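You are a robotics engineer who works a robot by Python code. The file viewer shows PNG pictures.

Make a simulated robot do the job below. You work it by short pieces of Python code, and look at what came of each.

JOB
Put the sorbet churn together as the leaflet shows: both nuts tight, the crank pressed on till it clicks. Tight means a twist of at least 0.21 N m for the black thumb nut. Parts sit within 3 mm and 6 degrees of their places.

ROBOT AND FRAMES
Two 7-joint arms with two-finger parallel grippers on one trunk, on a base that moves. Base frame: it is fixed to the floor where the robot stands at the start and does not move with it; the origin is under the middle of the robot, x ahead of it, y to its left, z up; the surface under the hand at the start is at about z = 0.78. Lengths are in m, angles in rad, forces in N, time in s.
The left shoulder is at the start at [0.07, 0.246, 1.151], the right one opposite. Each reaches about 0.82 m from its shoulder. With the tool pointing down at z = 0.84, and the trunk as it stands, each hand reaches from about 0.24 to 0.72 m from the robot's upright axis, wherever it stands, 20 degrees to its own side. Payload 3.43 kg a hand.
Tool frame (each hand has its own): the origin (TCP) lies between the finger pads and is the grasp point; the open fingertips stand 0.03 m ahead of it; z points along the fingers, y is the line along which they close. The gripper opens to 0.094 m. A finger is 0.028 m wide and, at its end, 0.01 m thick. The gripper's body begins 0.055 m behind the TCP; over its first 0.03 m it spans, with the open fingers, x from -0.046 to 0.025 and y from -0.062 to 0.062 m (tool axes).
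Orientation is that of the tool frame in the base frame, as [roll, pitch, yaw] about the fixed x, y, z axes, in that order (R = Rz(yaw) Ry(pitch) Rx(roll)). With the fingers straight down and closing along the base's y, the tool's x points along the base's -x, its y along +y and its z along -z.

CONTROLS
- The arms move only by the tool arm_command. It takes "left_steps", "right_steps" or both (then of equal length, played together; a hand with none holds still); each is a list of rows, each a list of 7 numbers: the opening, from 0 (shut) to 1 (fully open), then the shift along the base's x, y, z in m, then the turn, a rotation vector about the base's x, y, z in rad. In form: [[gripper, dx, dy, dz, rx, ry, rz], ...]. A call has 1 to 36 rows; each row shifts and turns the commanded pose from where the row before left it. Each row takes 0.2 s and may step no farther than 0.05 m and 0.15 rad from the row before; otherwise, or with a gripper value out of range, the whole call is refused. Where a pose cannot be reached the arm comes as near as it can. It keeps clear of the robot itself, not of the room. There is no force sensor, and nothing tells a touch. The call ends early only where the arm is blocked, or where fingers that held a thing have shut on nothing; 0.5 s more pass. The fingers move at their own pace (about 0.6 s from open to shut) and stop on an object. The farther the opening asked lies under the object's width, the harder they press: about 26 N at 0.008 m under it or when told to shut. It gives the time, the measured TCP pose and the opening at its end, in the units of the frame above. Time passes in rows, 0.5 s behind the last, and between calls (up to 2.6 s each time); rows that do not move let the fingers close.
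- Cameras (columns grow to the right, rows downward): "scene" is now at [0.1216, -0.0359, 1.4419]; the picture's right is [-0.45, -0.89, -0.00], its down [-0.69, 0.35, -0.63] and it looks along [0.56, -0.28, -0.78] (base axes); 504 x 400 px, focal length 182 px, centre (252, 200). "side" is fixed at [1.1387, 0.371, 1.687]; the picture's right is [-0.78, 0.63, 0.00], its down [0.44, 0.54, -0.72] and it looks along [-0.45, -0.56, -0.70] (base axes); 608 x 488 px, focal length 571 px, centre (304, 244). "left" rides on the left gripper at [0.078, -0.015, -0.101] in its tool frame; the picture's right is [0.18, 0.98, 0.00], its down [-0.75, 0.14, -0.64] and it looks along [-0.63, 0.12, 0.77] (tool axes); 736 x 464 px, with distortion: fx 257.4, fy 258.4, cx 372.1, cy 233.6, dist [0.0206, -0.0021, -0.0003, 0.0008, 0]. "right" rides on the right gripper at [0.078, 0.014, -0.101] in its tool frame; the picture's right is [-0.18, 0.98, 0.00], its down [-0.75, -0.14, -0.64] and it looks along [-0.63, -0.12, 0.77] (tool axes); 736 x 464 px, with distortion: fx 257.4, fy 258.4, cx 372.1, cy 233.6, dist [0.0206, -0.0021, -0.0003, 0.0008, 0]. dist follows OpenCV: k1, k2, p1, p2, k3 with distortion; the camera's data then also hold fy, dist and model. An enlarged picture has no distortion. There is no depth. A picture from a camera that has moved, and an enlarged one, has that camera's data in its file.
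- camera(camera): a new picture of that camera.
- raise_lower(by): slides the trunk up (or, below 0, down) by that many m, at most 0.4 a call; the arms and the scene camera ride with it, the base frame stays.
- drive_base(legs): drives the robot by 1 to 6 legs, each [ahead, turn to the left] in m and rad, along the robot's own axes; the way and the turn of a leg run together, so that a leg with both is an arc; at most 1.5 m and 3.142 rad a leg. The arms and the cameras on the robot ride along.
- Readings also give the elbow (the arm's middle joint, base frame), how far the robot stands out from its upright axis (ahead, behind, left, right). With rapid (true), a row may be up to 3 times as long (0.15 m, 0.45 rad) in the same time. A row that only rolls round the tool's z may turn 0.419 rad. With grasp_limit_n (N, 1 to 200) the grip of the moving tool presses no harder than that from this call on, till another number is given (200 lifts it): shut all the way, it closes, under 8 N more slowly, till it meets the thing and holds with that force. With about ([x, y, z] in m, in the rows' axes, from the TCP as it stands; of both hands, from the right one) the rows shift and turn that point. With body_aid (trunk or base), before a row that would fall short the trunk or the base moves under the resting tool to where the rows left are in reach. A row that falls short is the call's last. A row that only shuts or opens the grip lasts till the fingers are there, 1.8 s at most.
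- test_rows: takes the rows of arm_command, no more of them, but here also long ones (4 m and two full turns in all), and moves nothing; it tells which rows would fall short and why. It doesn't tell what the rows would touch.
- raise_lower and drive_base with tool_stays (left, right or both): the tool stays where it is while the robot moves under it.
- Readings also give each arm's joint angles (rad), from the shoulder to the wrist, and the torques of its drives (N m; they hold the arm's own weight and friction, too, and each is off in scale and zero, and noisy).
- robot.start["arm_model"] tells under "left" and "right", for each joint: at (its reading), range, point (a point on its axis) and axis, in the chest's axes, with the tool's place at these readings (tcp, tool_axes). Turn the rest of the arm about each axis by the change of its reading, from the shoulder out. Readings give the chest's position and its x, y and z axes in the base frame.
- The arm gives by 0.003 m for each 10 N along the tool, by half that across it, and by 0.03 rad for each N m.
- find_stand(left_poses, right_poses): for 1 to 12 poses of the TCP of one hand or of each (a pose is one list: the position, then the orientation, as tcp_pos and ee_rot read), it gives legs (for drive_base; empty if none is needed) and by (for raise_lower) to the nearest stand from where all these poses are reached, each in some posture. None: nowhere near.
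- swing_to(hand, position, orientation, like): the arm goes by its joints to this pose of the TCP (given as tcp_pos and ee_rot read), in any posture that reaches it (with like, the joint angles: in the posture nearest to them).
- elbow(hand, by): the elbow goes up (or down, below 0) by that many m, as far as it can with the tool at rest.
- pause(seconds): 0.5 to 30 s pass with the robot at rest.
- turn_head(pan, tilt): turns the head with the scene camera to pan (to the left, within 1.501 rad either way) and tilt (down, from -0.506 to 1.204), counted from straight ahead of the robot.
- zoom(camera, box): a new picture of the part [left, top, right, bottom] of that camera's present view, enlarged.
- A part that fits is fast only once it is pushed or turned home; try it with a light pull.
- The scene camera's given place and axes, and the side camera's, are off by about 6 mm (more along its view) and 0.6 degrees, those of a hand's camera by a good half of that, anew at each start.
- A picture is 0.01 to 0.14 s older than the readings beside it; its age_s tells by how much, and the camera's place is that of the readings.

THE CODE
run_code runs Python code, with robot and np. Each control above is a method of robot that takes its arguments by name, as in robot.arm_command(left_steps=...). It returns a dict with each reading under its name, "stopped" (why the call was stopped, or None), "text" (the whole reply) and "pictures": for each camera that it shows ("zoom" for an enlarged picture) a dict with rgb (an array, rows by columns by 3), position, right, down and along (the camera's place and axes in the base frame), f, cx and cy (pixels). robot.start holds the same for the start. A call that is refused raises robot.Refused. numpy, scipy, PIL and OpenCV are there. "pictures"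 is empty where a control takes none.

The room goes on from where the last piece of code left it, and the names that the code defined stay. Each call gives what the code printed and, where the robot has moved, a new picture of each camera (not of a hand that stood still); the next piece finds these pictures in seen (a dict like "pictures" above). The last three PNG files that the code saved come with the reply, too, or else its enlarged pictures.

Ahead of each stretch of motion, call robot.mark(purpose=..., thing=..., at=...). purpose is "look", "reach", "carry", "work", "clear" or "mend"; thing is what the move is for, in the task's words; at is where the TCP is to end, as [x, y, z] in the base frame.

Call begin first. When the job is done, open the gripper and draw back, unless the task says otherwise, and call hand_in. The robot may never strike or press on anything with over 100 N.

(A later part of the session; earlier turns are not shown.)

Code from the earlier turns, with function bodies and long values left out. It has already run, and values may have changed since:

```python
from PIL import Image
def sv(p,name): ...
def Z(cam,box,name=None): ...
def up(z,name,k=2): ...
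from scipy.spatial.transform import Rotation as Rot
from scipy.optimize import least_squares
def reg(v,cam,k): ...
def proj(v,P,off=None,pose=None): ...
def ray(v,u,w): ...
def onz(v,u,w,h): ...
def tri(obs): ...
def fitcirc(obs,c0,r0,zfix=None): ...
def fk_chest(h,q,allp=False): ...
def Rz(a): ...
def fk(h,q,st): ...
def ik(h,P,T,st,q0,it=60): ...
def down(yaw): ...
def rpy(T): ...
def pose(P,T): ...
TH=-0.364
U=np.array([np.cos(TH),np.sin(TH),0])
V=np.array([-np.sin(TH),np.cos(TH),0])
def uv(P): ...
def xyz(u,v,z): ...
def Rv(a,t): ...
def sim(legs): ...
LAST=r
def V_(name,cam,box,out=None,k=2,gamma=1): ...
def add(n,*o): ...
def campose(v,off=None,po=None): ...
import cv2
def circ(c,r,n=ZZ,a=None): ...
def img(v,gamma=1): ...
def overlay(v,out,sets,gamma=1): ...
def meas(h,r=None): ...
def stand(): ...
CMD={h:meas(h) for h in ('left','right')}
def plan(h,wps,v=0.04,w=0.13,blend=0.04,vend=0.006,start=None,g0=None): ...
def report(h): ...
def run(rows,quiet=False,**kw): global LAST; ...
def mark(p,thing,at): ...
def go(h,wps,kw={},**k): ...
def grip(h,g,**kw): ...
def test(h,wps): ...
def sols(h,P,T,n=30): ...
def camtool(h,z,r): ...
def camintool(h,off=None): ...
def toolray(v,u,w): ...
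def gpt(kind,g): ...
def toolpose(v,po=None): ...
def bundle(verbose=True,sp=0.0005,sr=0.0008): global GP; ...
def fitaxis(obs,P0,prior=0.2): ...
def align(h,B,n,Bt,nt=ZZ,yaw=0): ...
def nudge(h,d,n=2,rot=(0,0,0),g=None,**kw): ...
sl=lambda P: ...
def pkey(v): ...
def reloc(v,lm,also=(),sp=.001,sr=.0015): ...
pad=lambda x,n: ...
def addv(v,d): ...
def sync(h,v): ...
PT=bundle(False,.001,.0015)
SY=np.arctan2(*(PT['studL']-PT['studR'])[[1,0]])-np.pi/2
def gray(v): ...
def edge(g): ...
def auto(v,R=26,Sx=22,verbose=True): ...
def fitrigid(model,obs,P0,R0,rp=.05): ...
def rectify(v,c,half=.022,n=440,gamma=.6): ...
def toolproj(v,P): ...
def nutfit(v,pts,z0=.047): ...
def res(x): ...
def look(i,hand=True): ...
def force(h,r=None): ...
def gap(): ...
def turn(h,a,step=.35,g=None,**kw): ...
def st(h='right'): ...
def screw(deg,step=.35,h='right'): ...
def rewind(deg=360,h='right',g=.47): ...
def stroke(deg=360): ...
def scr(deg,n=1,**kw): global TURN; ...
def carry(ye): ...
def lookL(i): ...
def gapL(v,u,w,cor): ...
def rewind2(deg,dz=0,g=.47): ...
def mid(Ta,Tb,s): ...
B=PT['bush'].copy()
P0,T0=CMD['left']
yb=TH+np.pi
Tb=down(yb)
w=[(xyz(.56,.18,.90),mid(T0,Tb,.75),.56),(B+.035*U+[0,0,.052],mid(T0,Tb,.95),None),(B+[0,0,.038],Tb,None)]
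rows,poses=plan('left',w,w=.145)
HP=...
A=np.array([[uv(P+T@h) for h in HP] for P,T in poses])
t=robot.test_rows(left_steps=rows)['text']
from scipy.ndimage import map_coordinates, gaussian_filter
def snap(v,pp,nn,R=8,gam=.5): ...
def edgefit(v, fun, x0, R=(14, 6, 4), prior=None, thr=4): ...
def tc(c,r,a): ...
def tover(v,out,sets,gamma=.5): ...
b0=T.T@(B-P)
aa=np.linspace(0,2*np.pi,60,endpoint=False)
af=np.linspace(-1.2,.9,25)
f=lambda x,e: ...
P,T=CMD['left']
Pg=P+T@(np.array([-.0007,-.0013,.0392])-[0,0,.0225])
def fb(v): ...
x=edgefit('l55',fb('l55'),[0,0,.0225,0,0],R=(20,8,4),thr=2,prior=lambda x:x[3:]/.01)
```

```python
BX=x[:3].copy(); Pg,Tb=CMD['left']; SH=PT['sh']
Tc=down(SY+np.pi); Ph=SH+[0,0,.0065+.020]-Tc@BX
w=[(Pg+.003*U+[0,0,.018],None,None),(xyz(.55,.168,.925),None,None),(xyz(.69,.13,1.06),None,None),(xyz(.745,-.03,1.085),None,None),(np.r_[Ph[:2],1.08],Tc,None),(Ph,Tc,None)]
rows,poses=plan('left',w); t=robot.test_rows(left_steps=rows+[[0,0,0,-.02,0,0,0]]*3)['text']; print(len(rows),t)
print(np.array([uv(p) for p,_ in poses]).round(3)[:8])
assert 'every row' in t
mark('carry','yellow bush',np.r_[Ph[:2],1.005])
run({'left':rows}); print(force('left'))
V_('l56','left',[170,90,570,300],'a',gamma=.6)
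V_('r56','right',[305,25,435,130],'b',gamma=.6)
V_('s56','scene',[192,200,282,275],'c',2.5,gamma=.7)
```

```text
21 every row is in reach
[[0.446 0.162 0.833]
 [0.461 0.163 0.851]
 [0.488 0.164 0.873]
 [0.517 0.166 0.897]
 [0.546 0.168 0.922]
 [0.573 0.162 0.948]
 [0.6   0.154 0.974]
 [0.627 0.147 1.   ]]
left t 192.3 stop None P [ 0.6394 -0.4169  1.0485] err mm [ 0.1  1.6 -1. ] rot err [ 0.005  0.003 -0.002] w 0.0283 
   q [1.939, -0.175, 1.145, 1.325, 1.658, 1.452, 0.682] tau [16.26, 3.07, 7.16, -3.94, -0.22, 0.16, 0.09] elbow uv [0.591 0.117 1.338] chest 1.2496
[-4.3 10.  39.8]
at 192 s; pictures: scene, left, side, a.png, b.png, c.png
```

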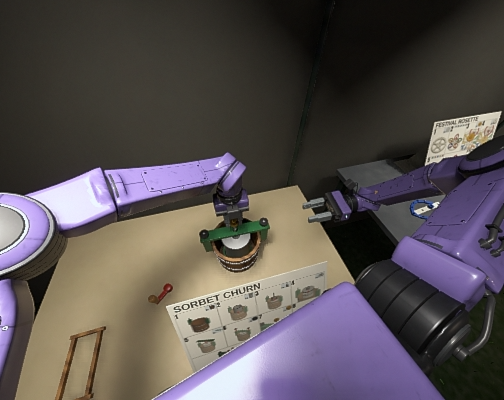

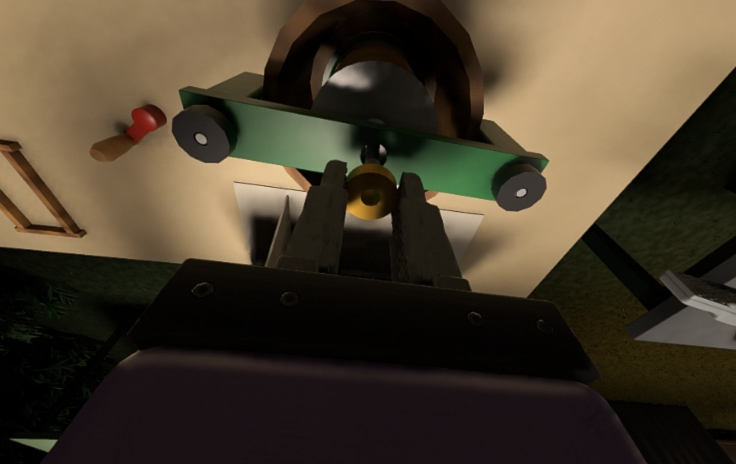

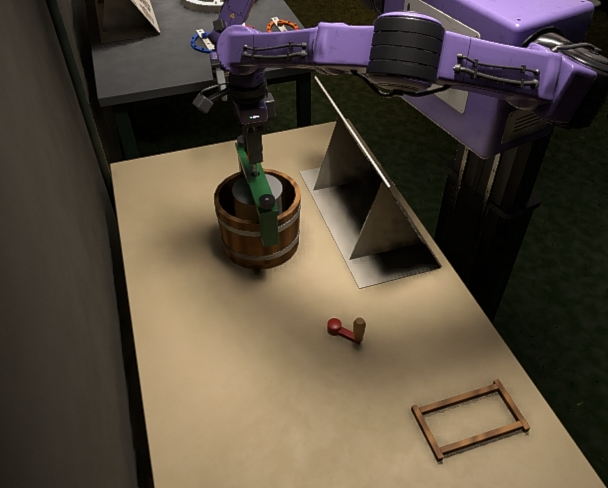

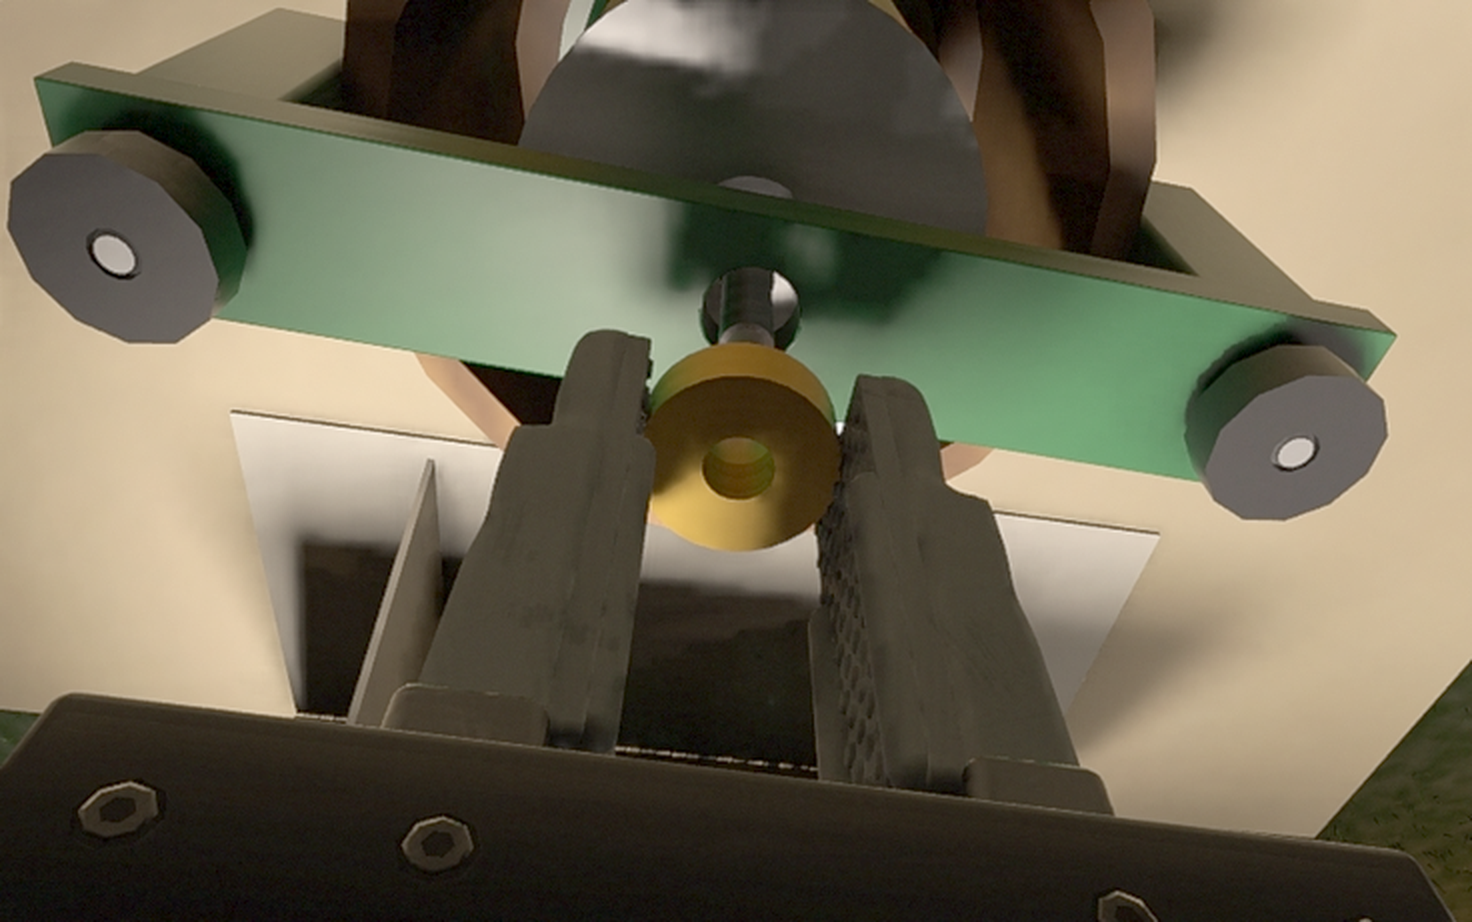

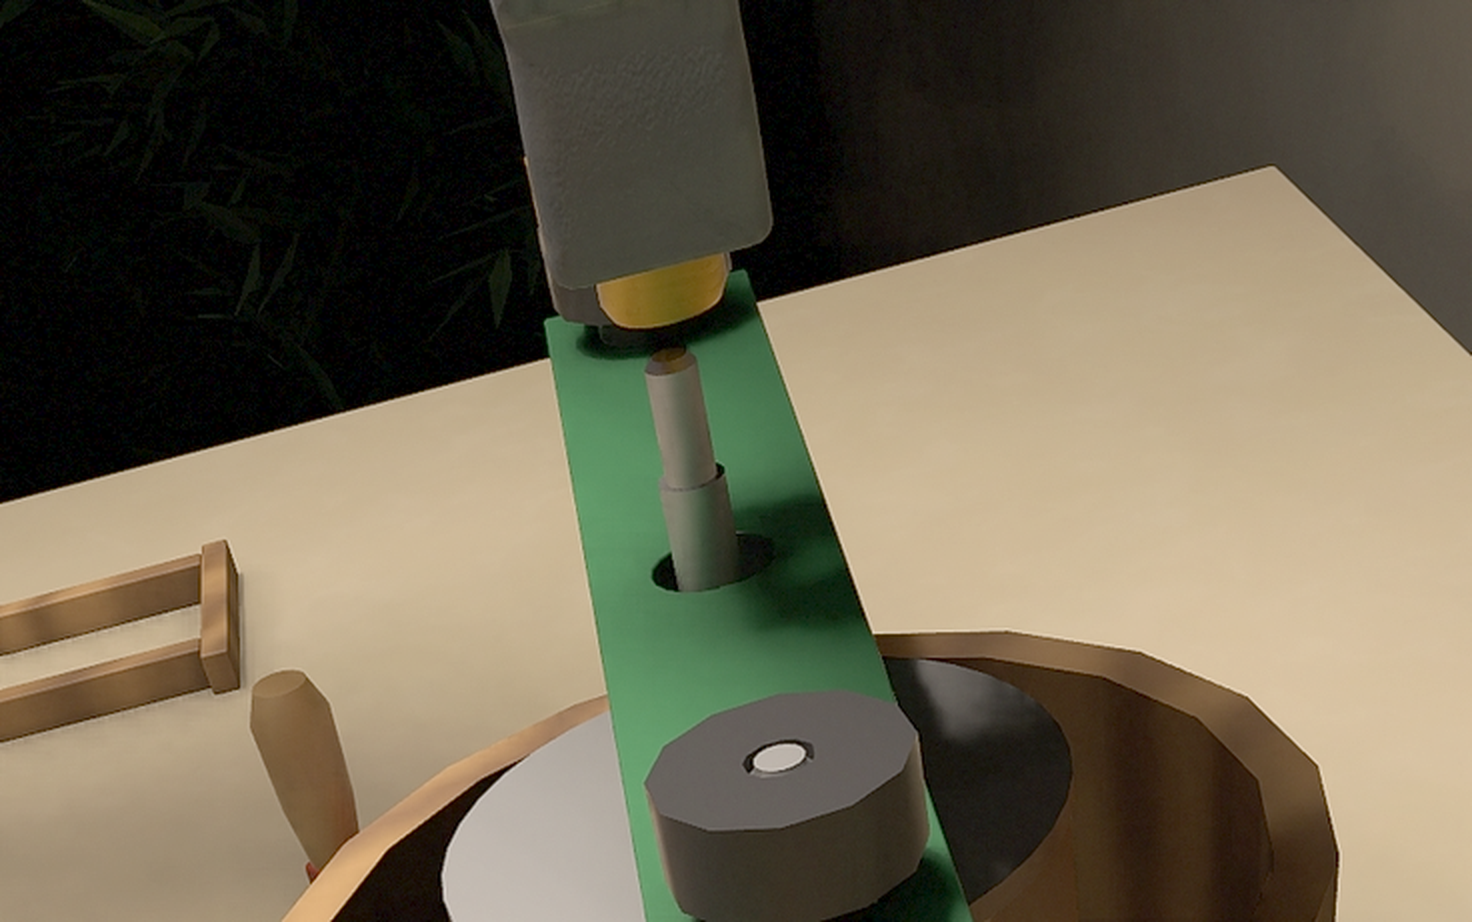

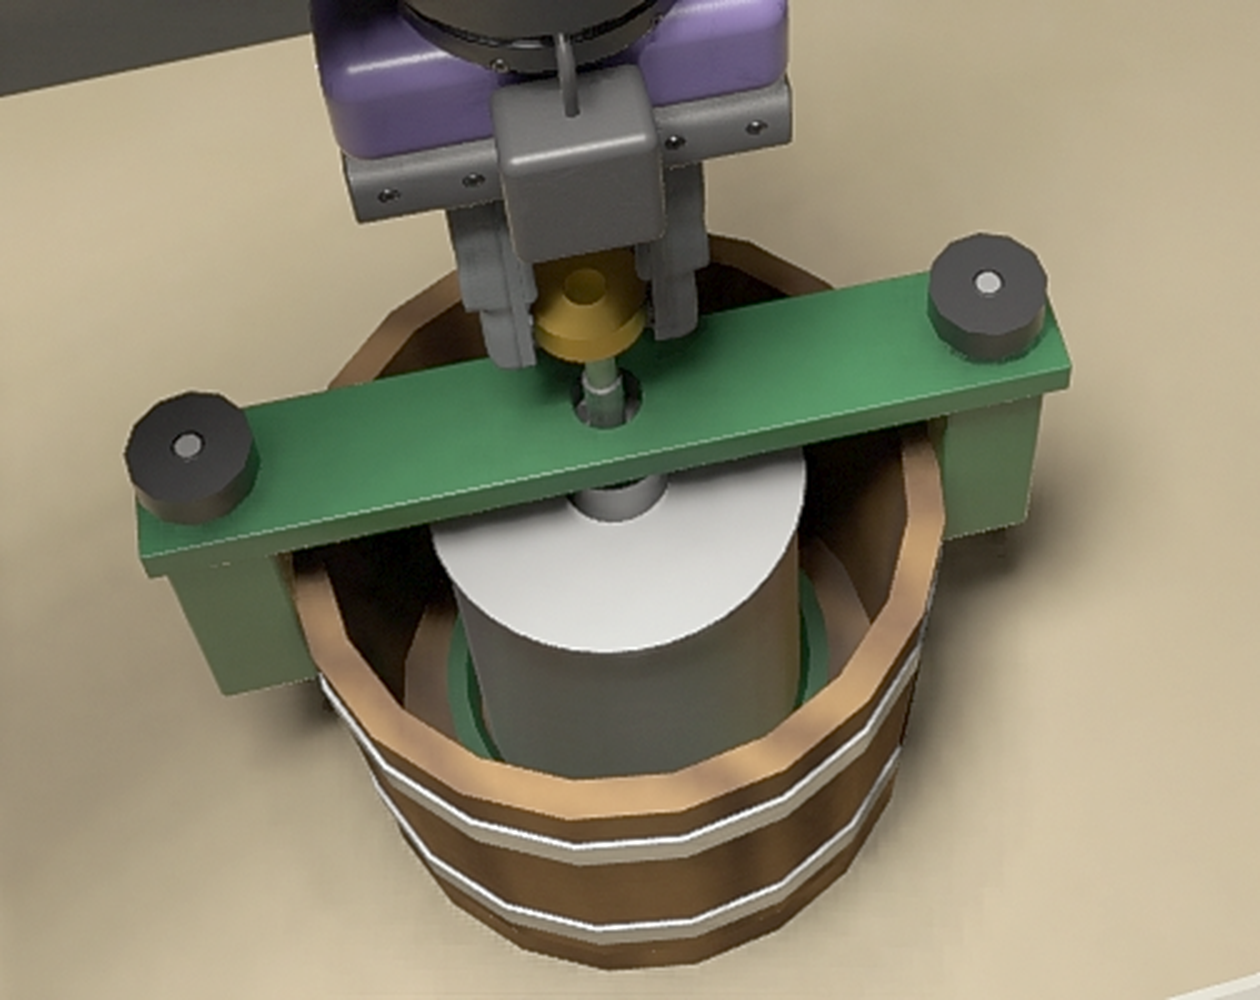

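```python
V_('l56b','left',[300,130,450,230])
x=edgefit('l56b',fb('l56b'),[*BX,0,0],R=(12,6,4),thr=2,prior=lambda x:x[3:]/.01); print(x*1000); BX=x[:3].copy()
reloc('l56',{'studL':(114,254.5),'studR':(1296,453),'Bc2':(34,78),'Bc1':(1397,336),'BM':(750.5,311)})
reloc('r56',{'studR':(778.5,757),'Bc2':(746,270),'Bc3':(544,320),'sh':(669,356),'BM':(713,562)})
reloc('s56',{'studL':(187.5,445),'studR':(987.5,282.5),'Bc3':(140,557),'Bc4':(1070,367)})
P,T=sync('left','l56'); n=P+T@BX; print('top',n,(uv(n)-uv(SH))*1000,'bottom',(uv(P+T@(BX+[0,0,.02]))-uv(SH))*1000)
r=tri([('l56',*toolproj('l56',BX).ravel()),('s56',585.5,287.5)]); print(r,(uv(r[0])-uv(SH))*1000)
overlay('r56','a',[circ(n,.015)[::3],circ(n-[0,0,.0103],.015)[::3],circ(n-[0,0,.0103],.009)[::3],circ(n-[0,0,.0195],.008)[::3]],.5)
```

```text
n 90 / 90 med 0.28
[-0.6511  0.0852 22.6218 -2.4725  0.9552]
reloc l56 [-0.     -0.0003  0.0008 -0.0006 -0.0015  0.0013] [-0.4 -1.5  0.  -1.1  0.3 -1.  -0.7 -0.6  0.8  4.5]
reloc r56 [-0.0004  0.0012  0.      0.0008 -0.0003  0.    ] [-0.1  0.5 -1.3 -0.5  1.2 -0.2  0.2 -0.9 -0.1  1. ]
reloc s56 [ 0.0002  0.0002  0.0004 -0.0002  0.0003 -0.0002] [ 0.2 -0.3 -0.2  0.2  0.1  0.3 -0.1 -0.2]
sync left [ 0.8  0.6 -1. ] [ 0.006   0.0045 -0.0024]
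top [ 0.6394 -0.4175  1.0258] [ 0.2525  0.9205 25.0946] bottom [0.1252 1.     5.0951]
(array([ 0.6398, -0.4177,  1.0266]), [np.float64(0.06), np.float64(0.06)]) [ 0.7474  0.9066 25.8667]
at 192 s; pictures: a.png
```

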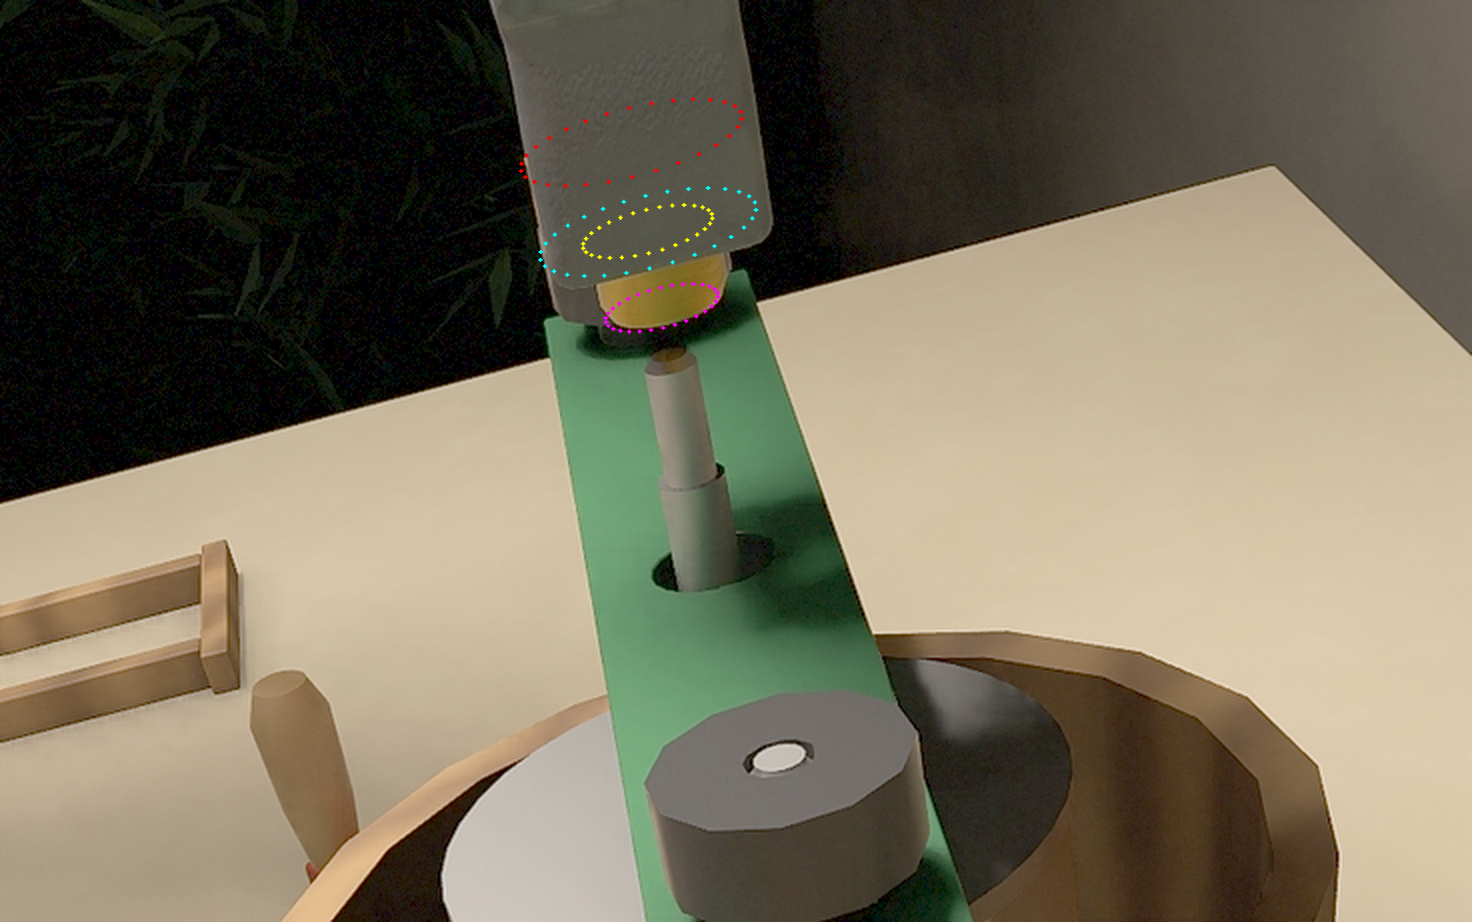

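```python
def stl():
    P,T=meas('left'); print('t',LAST['clock'],'cmd z',round(CMD['left'][0][2],4),'F',force('left'),'err',(1000*(P-CMD['left'][0])).round(1),Rot.from_matrix(T@CMD['left'][1].T).as_rotvec().round(3),'tau',LAST['left_joint torques'],'w',LAST['left_gripper_width'])
Ph,Tc=CMD['left']; P1=Ph-.0004*U-.00105*V
go('left',[(P1-[0,0,.003],None,None),(P1-[0,0,.025],None,None)],v=.006,vend=.003,blend=.002,kw={'quiet':True}); stl()
def lookC(i):
    V_(f'l{i}','left',[170,90,570,300],'a',gamma=.6)
    V_(f'r{i}','right',[305,25,435,130],'b',gamma=.6)
    V_(f's{i}','scene',[192,200,282,275],'c',2.5,gamma=.7)
lookC(57)
```

```text
t 193.9 cmd z 1.0245 F [-3.6  8.5 38.3] err [ 0.1 -0.6  0.3] [ 0.005  0.002 -0.002] tau [15.59, 2.29, 6.97, -3.68, -0.25, 0.08, 0.08] w 0.0283
at 194 s; pictures: scene, left, side, a.png, b.png, c.png
```

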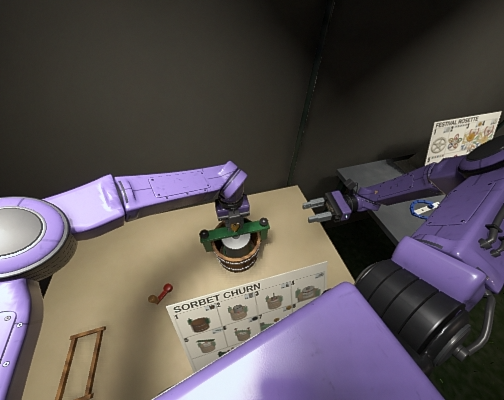

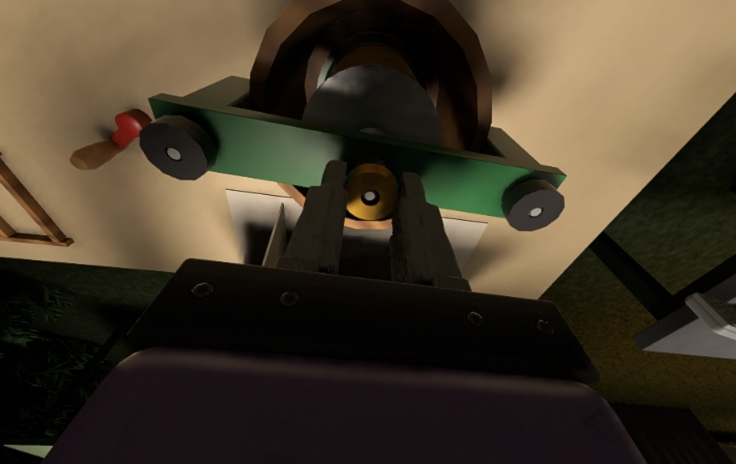

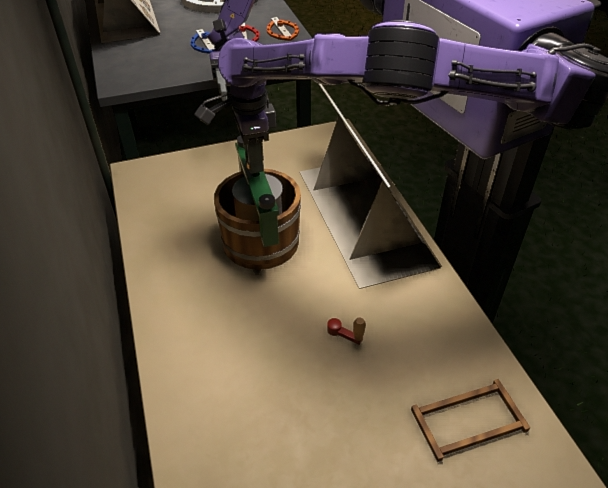

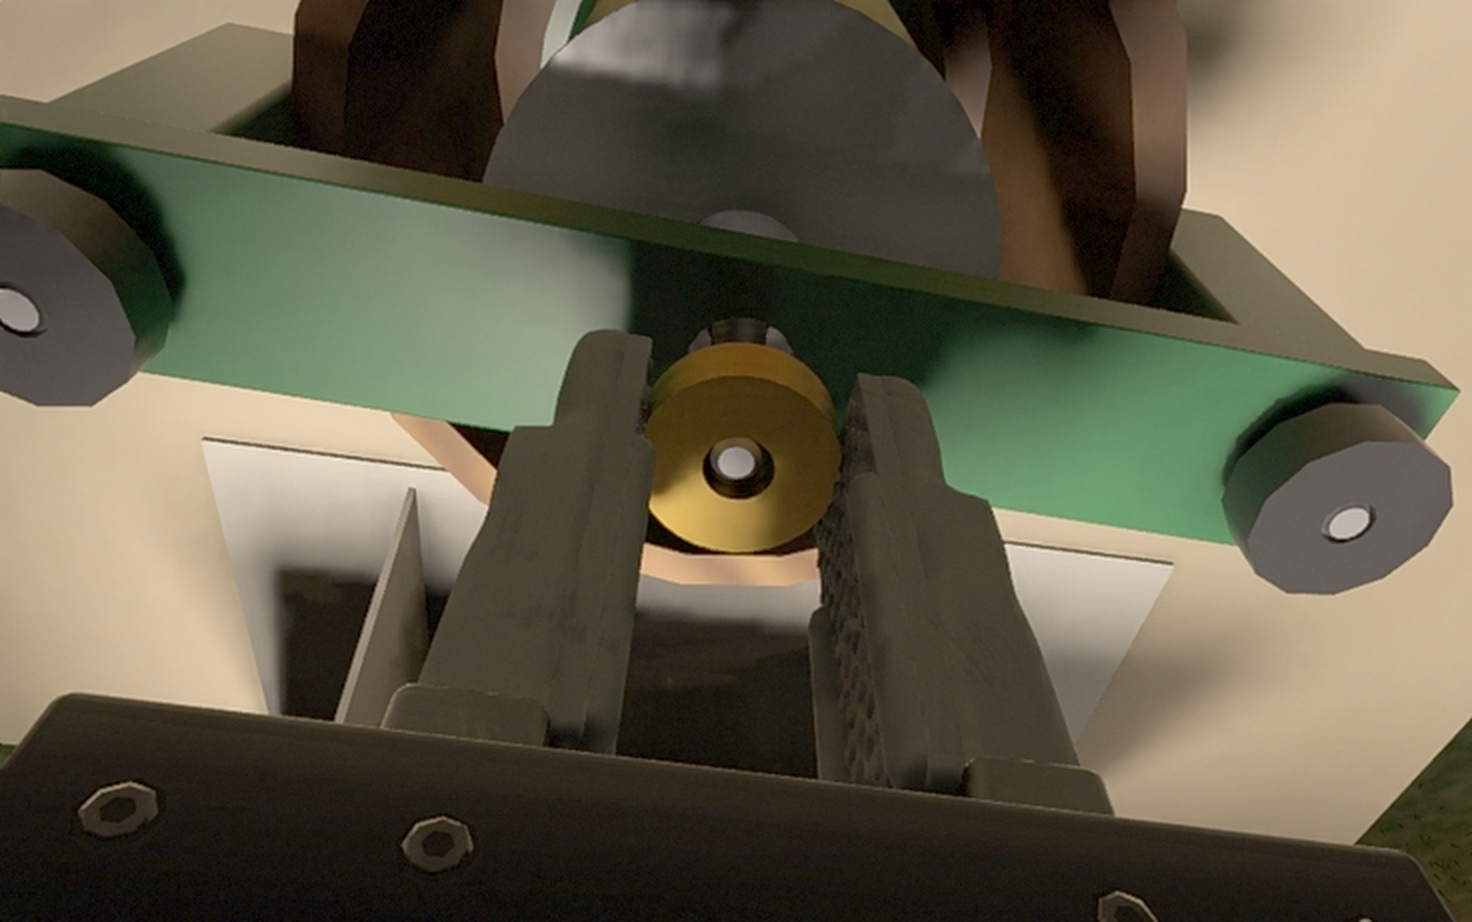

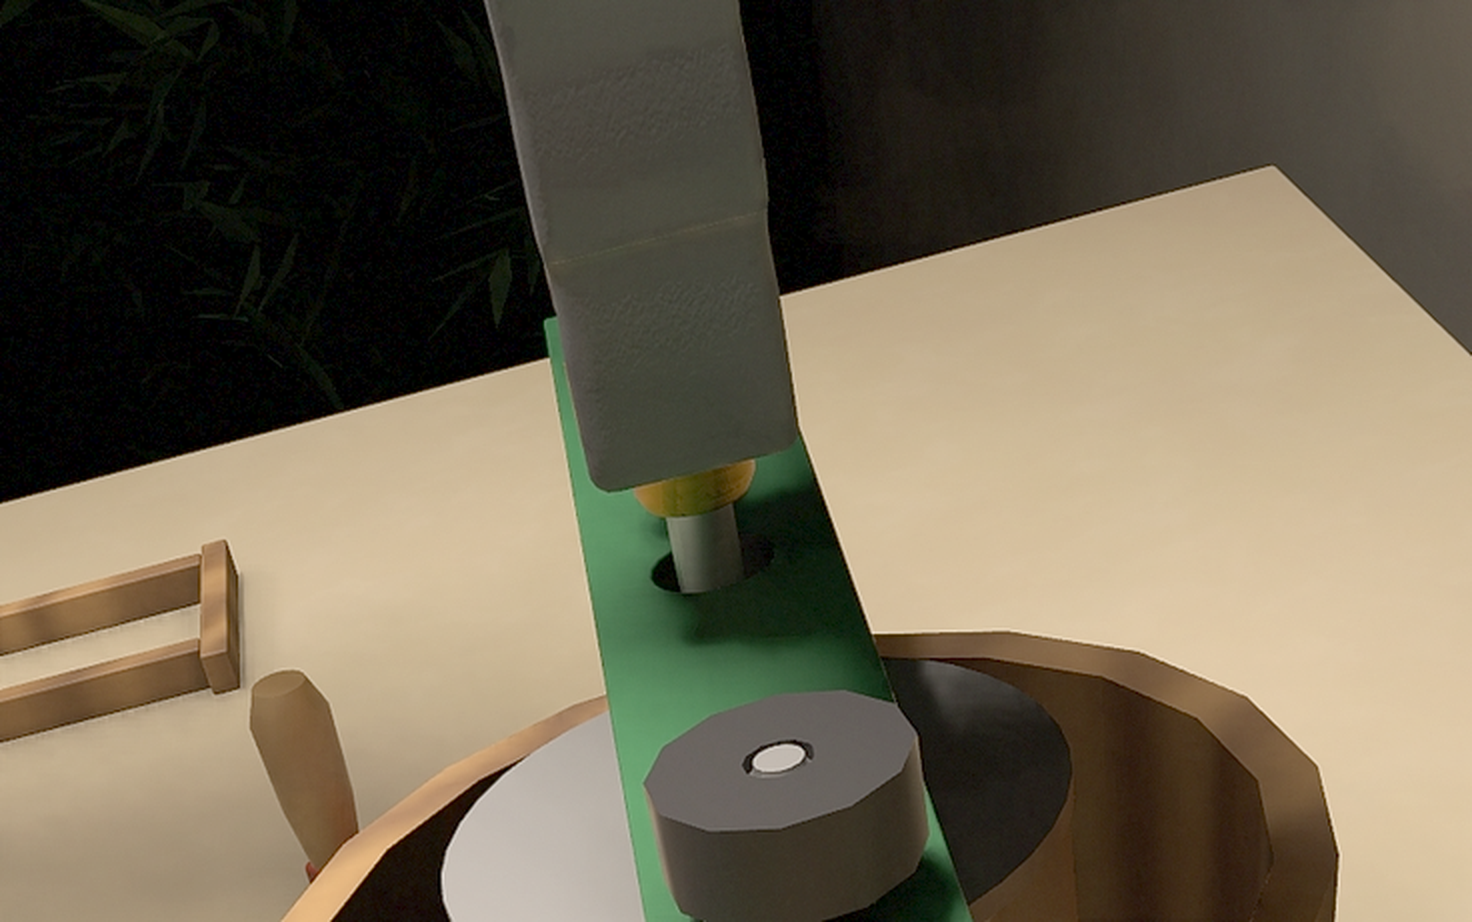

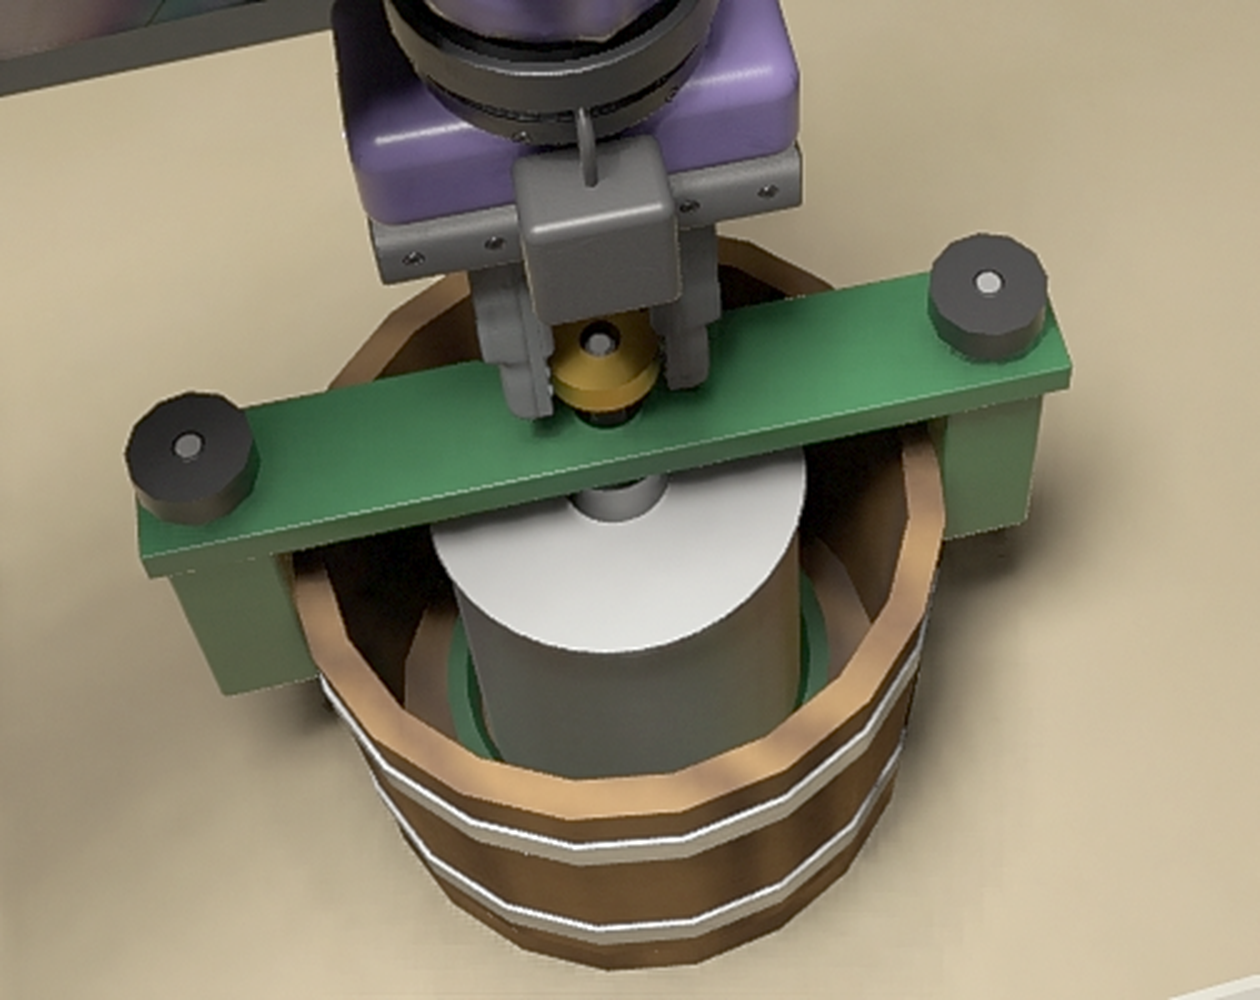

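```python
reloc('l57',{'studL':(15,309.5),'studR':(1349,523),'Bc1':(1460,391)})
P,T=sync('left','l57'); n=P+T@BX; d=uv(n)-uv(PT['BM']); print(n,d*1000)
P1=CMD['left'][0]-np.clip(d[0],-.0006,.0006)*.6*U-np.clip(d[1],-.0006,.0006)*.6*V
go('left',[(P1-[0,0,.013],None,None)],v=.005,vend=.003,kw={'quiet':True}); stl()
if force('left')[2]>32:
    go('left',[(P1-[0,0,.0198],None,None)],v=.004,vend=.002,kw={'quiet':True}); stl()
def lookC(i):
    V_(f'l{i}','left',[110,90,590,330],'a',gamma=.6)
    V_(f'r{i}','right',[305,25,435,130],'b',gamma=.6)
    V_(f's{i}','scene',[192,200,282,275],'c',2.5,gamma=.7)
lookC(58)
```

```text
reloc l57 [-0.0003  0.     -0.     -0.0002 -0.0006  0.0009] [-0.  -0.4  0.5  0.  -0.6  0.4]
sync left [0.4 0.2 0.2] [ 0.0047  0.0034 -0.0023]
[ 0.6382 -0.4189  1.002 ] [-0.9489  0.0747 29.2356]
t 195.2 cmd z 1.0115 F [-3.4  7.6 38.2] err [-0.4  1.9 -0.1] [ 0.005  0.003 -0.002] tau [15.57, 1.75, 7.03, -3.57, -0.24, 0.08, 0.11] w 0.0283
t 196.4 cmd z 1.0047 F [-4.4  9.5 39.2] err [-0.5  1.5 -0.3] [ 0.003  0.003 -0.002] tau [15.33, 1.92, 7.15, -3.06, 0.06, 0.43, 0.08] w 0.0283
at 196 s; pictures: scene, left, side, a.png, b.png, c.png
```

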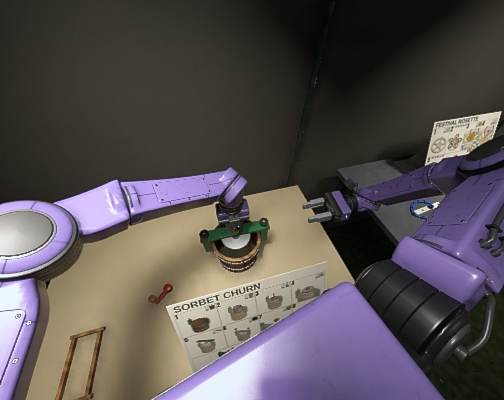

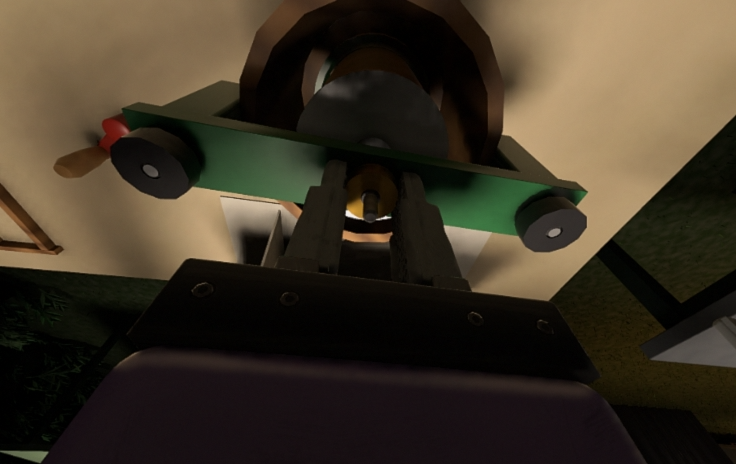

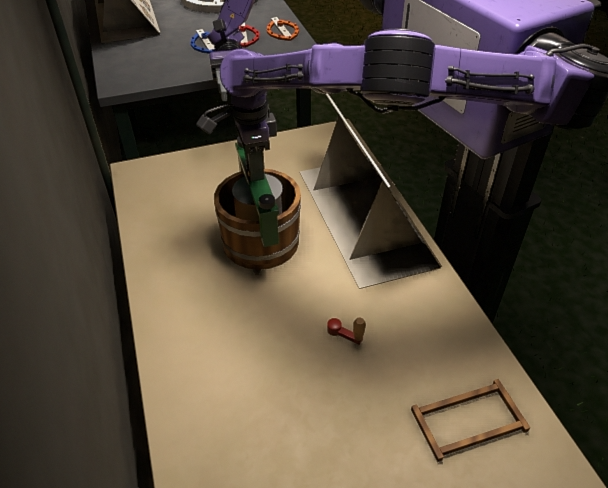

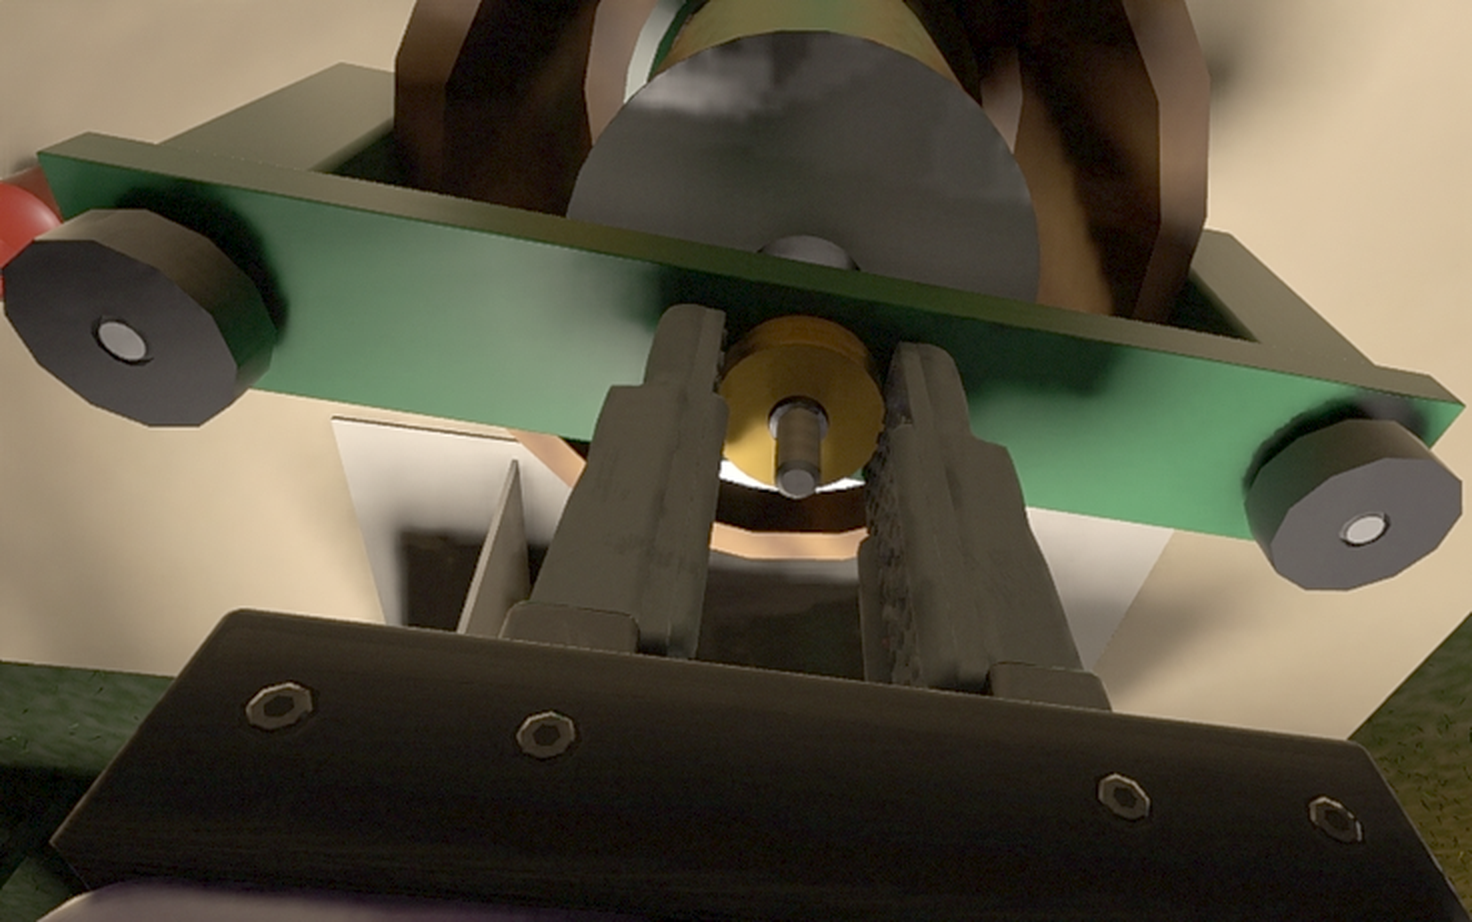

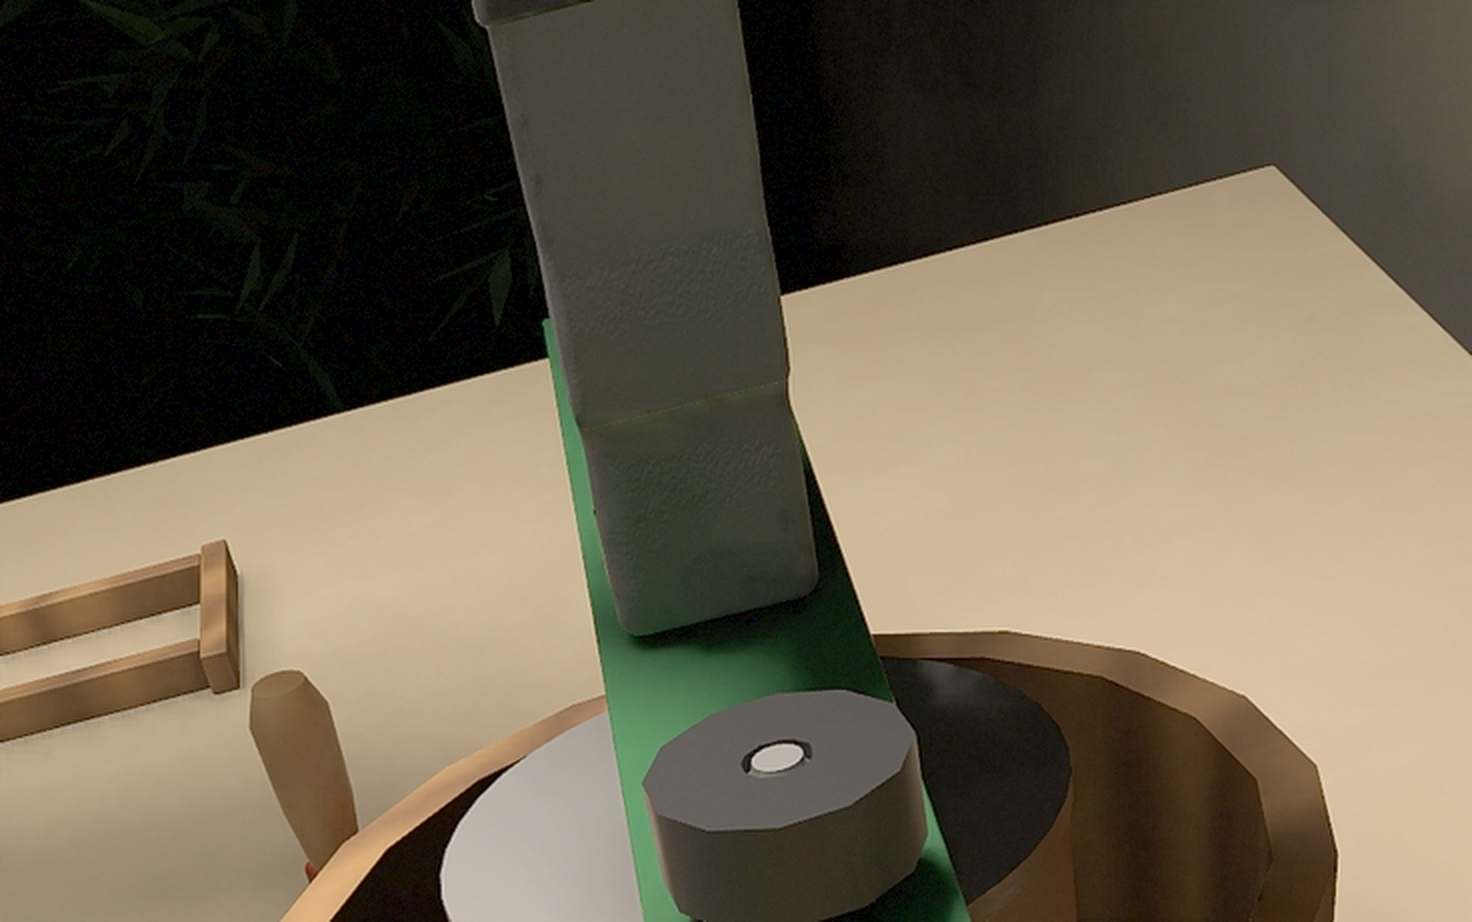

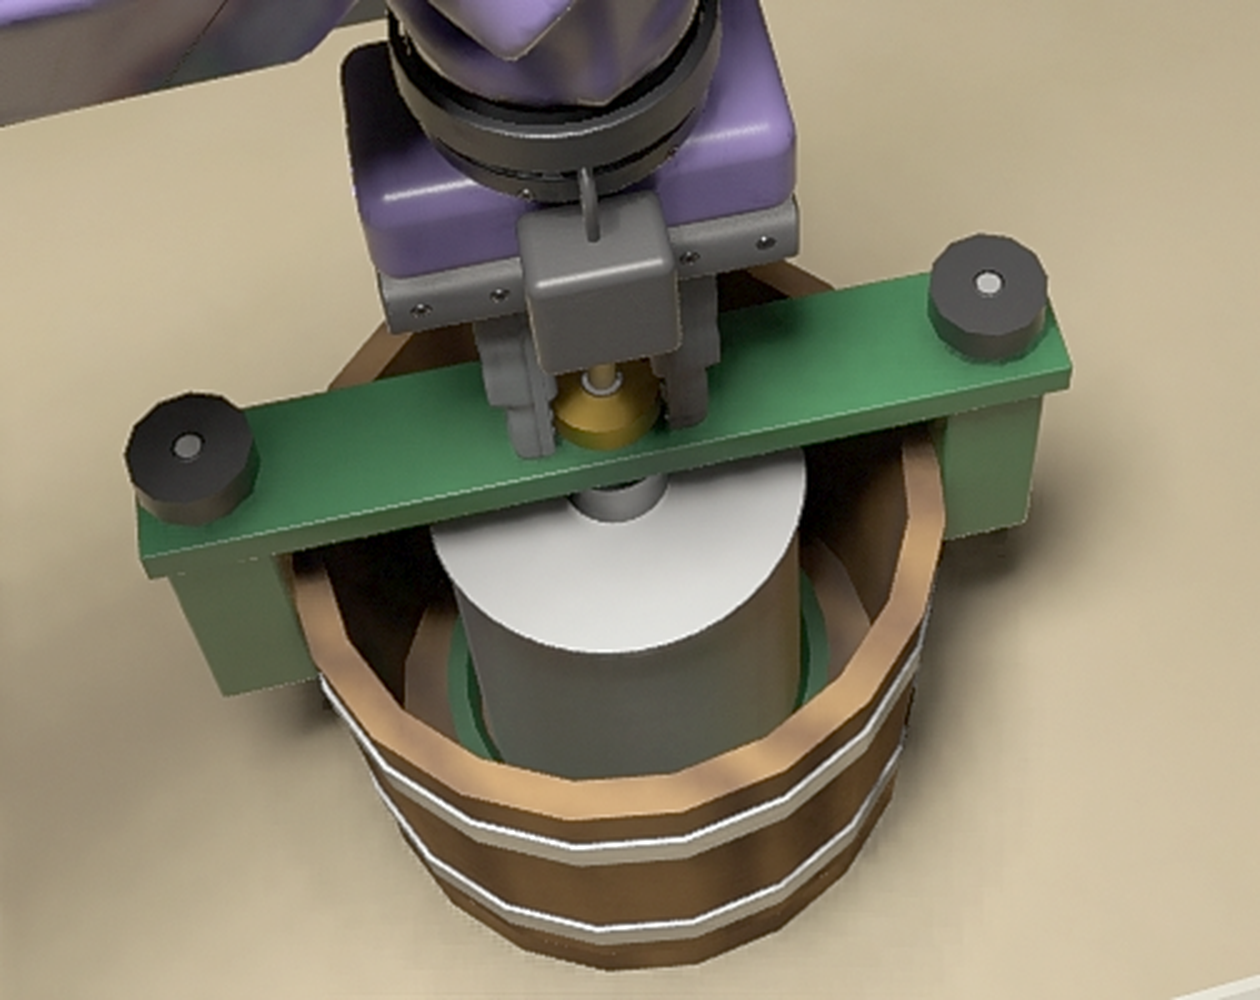

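```python
reloc('l58',{'studL':(122,341),'studR':(1364.5,528),'Bc1':(1465,406),'Bc2':(37,154)})
P,T=sync('left','l58'); n=P+T@BX; print(n,(uv(n)-uv(PT['BM']))*1000)
mark('work','yellow bush',CMD['left'][0]-[0,0,.001])
nudge('left',[0,0,-.0025],2,quiet=True); stl()
V_('l59','left',[110,90,590,330],'a',gamma=.6)
V_('s59','scene',[140,276,182,310],'b',2.5,gamma=.7)
V_('d59','side',[310,300,385,360],'c',2,gamma=.7)
```

```text
reloc l58 [ 0.0001 -0.0003  0.001  -0.0001 -0.0004  0.0012] [ 0.  -0.   0.4  0.7 -0.6 -0.2  0.2 -0.4]
sync left [0.1 1.  0.6] [ 0.0043  0.0041 -0.0031]
[ 0.6383 -0.4182  0.9826] [-1.1139  0.774   9.795 ]
t 196.9 cmd z 1.0022 F [-2.6  4.8 32.1] err [-0.5  1.4  1.8] [ 0.005  0.002 -0.002] tau [13.66, 0.57, 5.82, -3.17, -0.08, 0.19, 0.04] w 0.0283
at 197 s; pictures: scene, side, a.png, b.png, c.png
```

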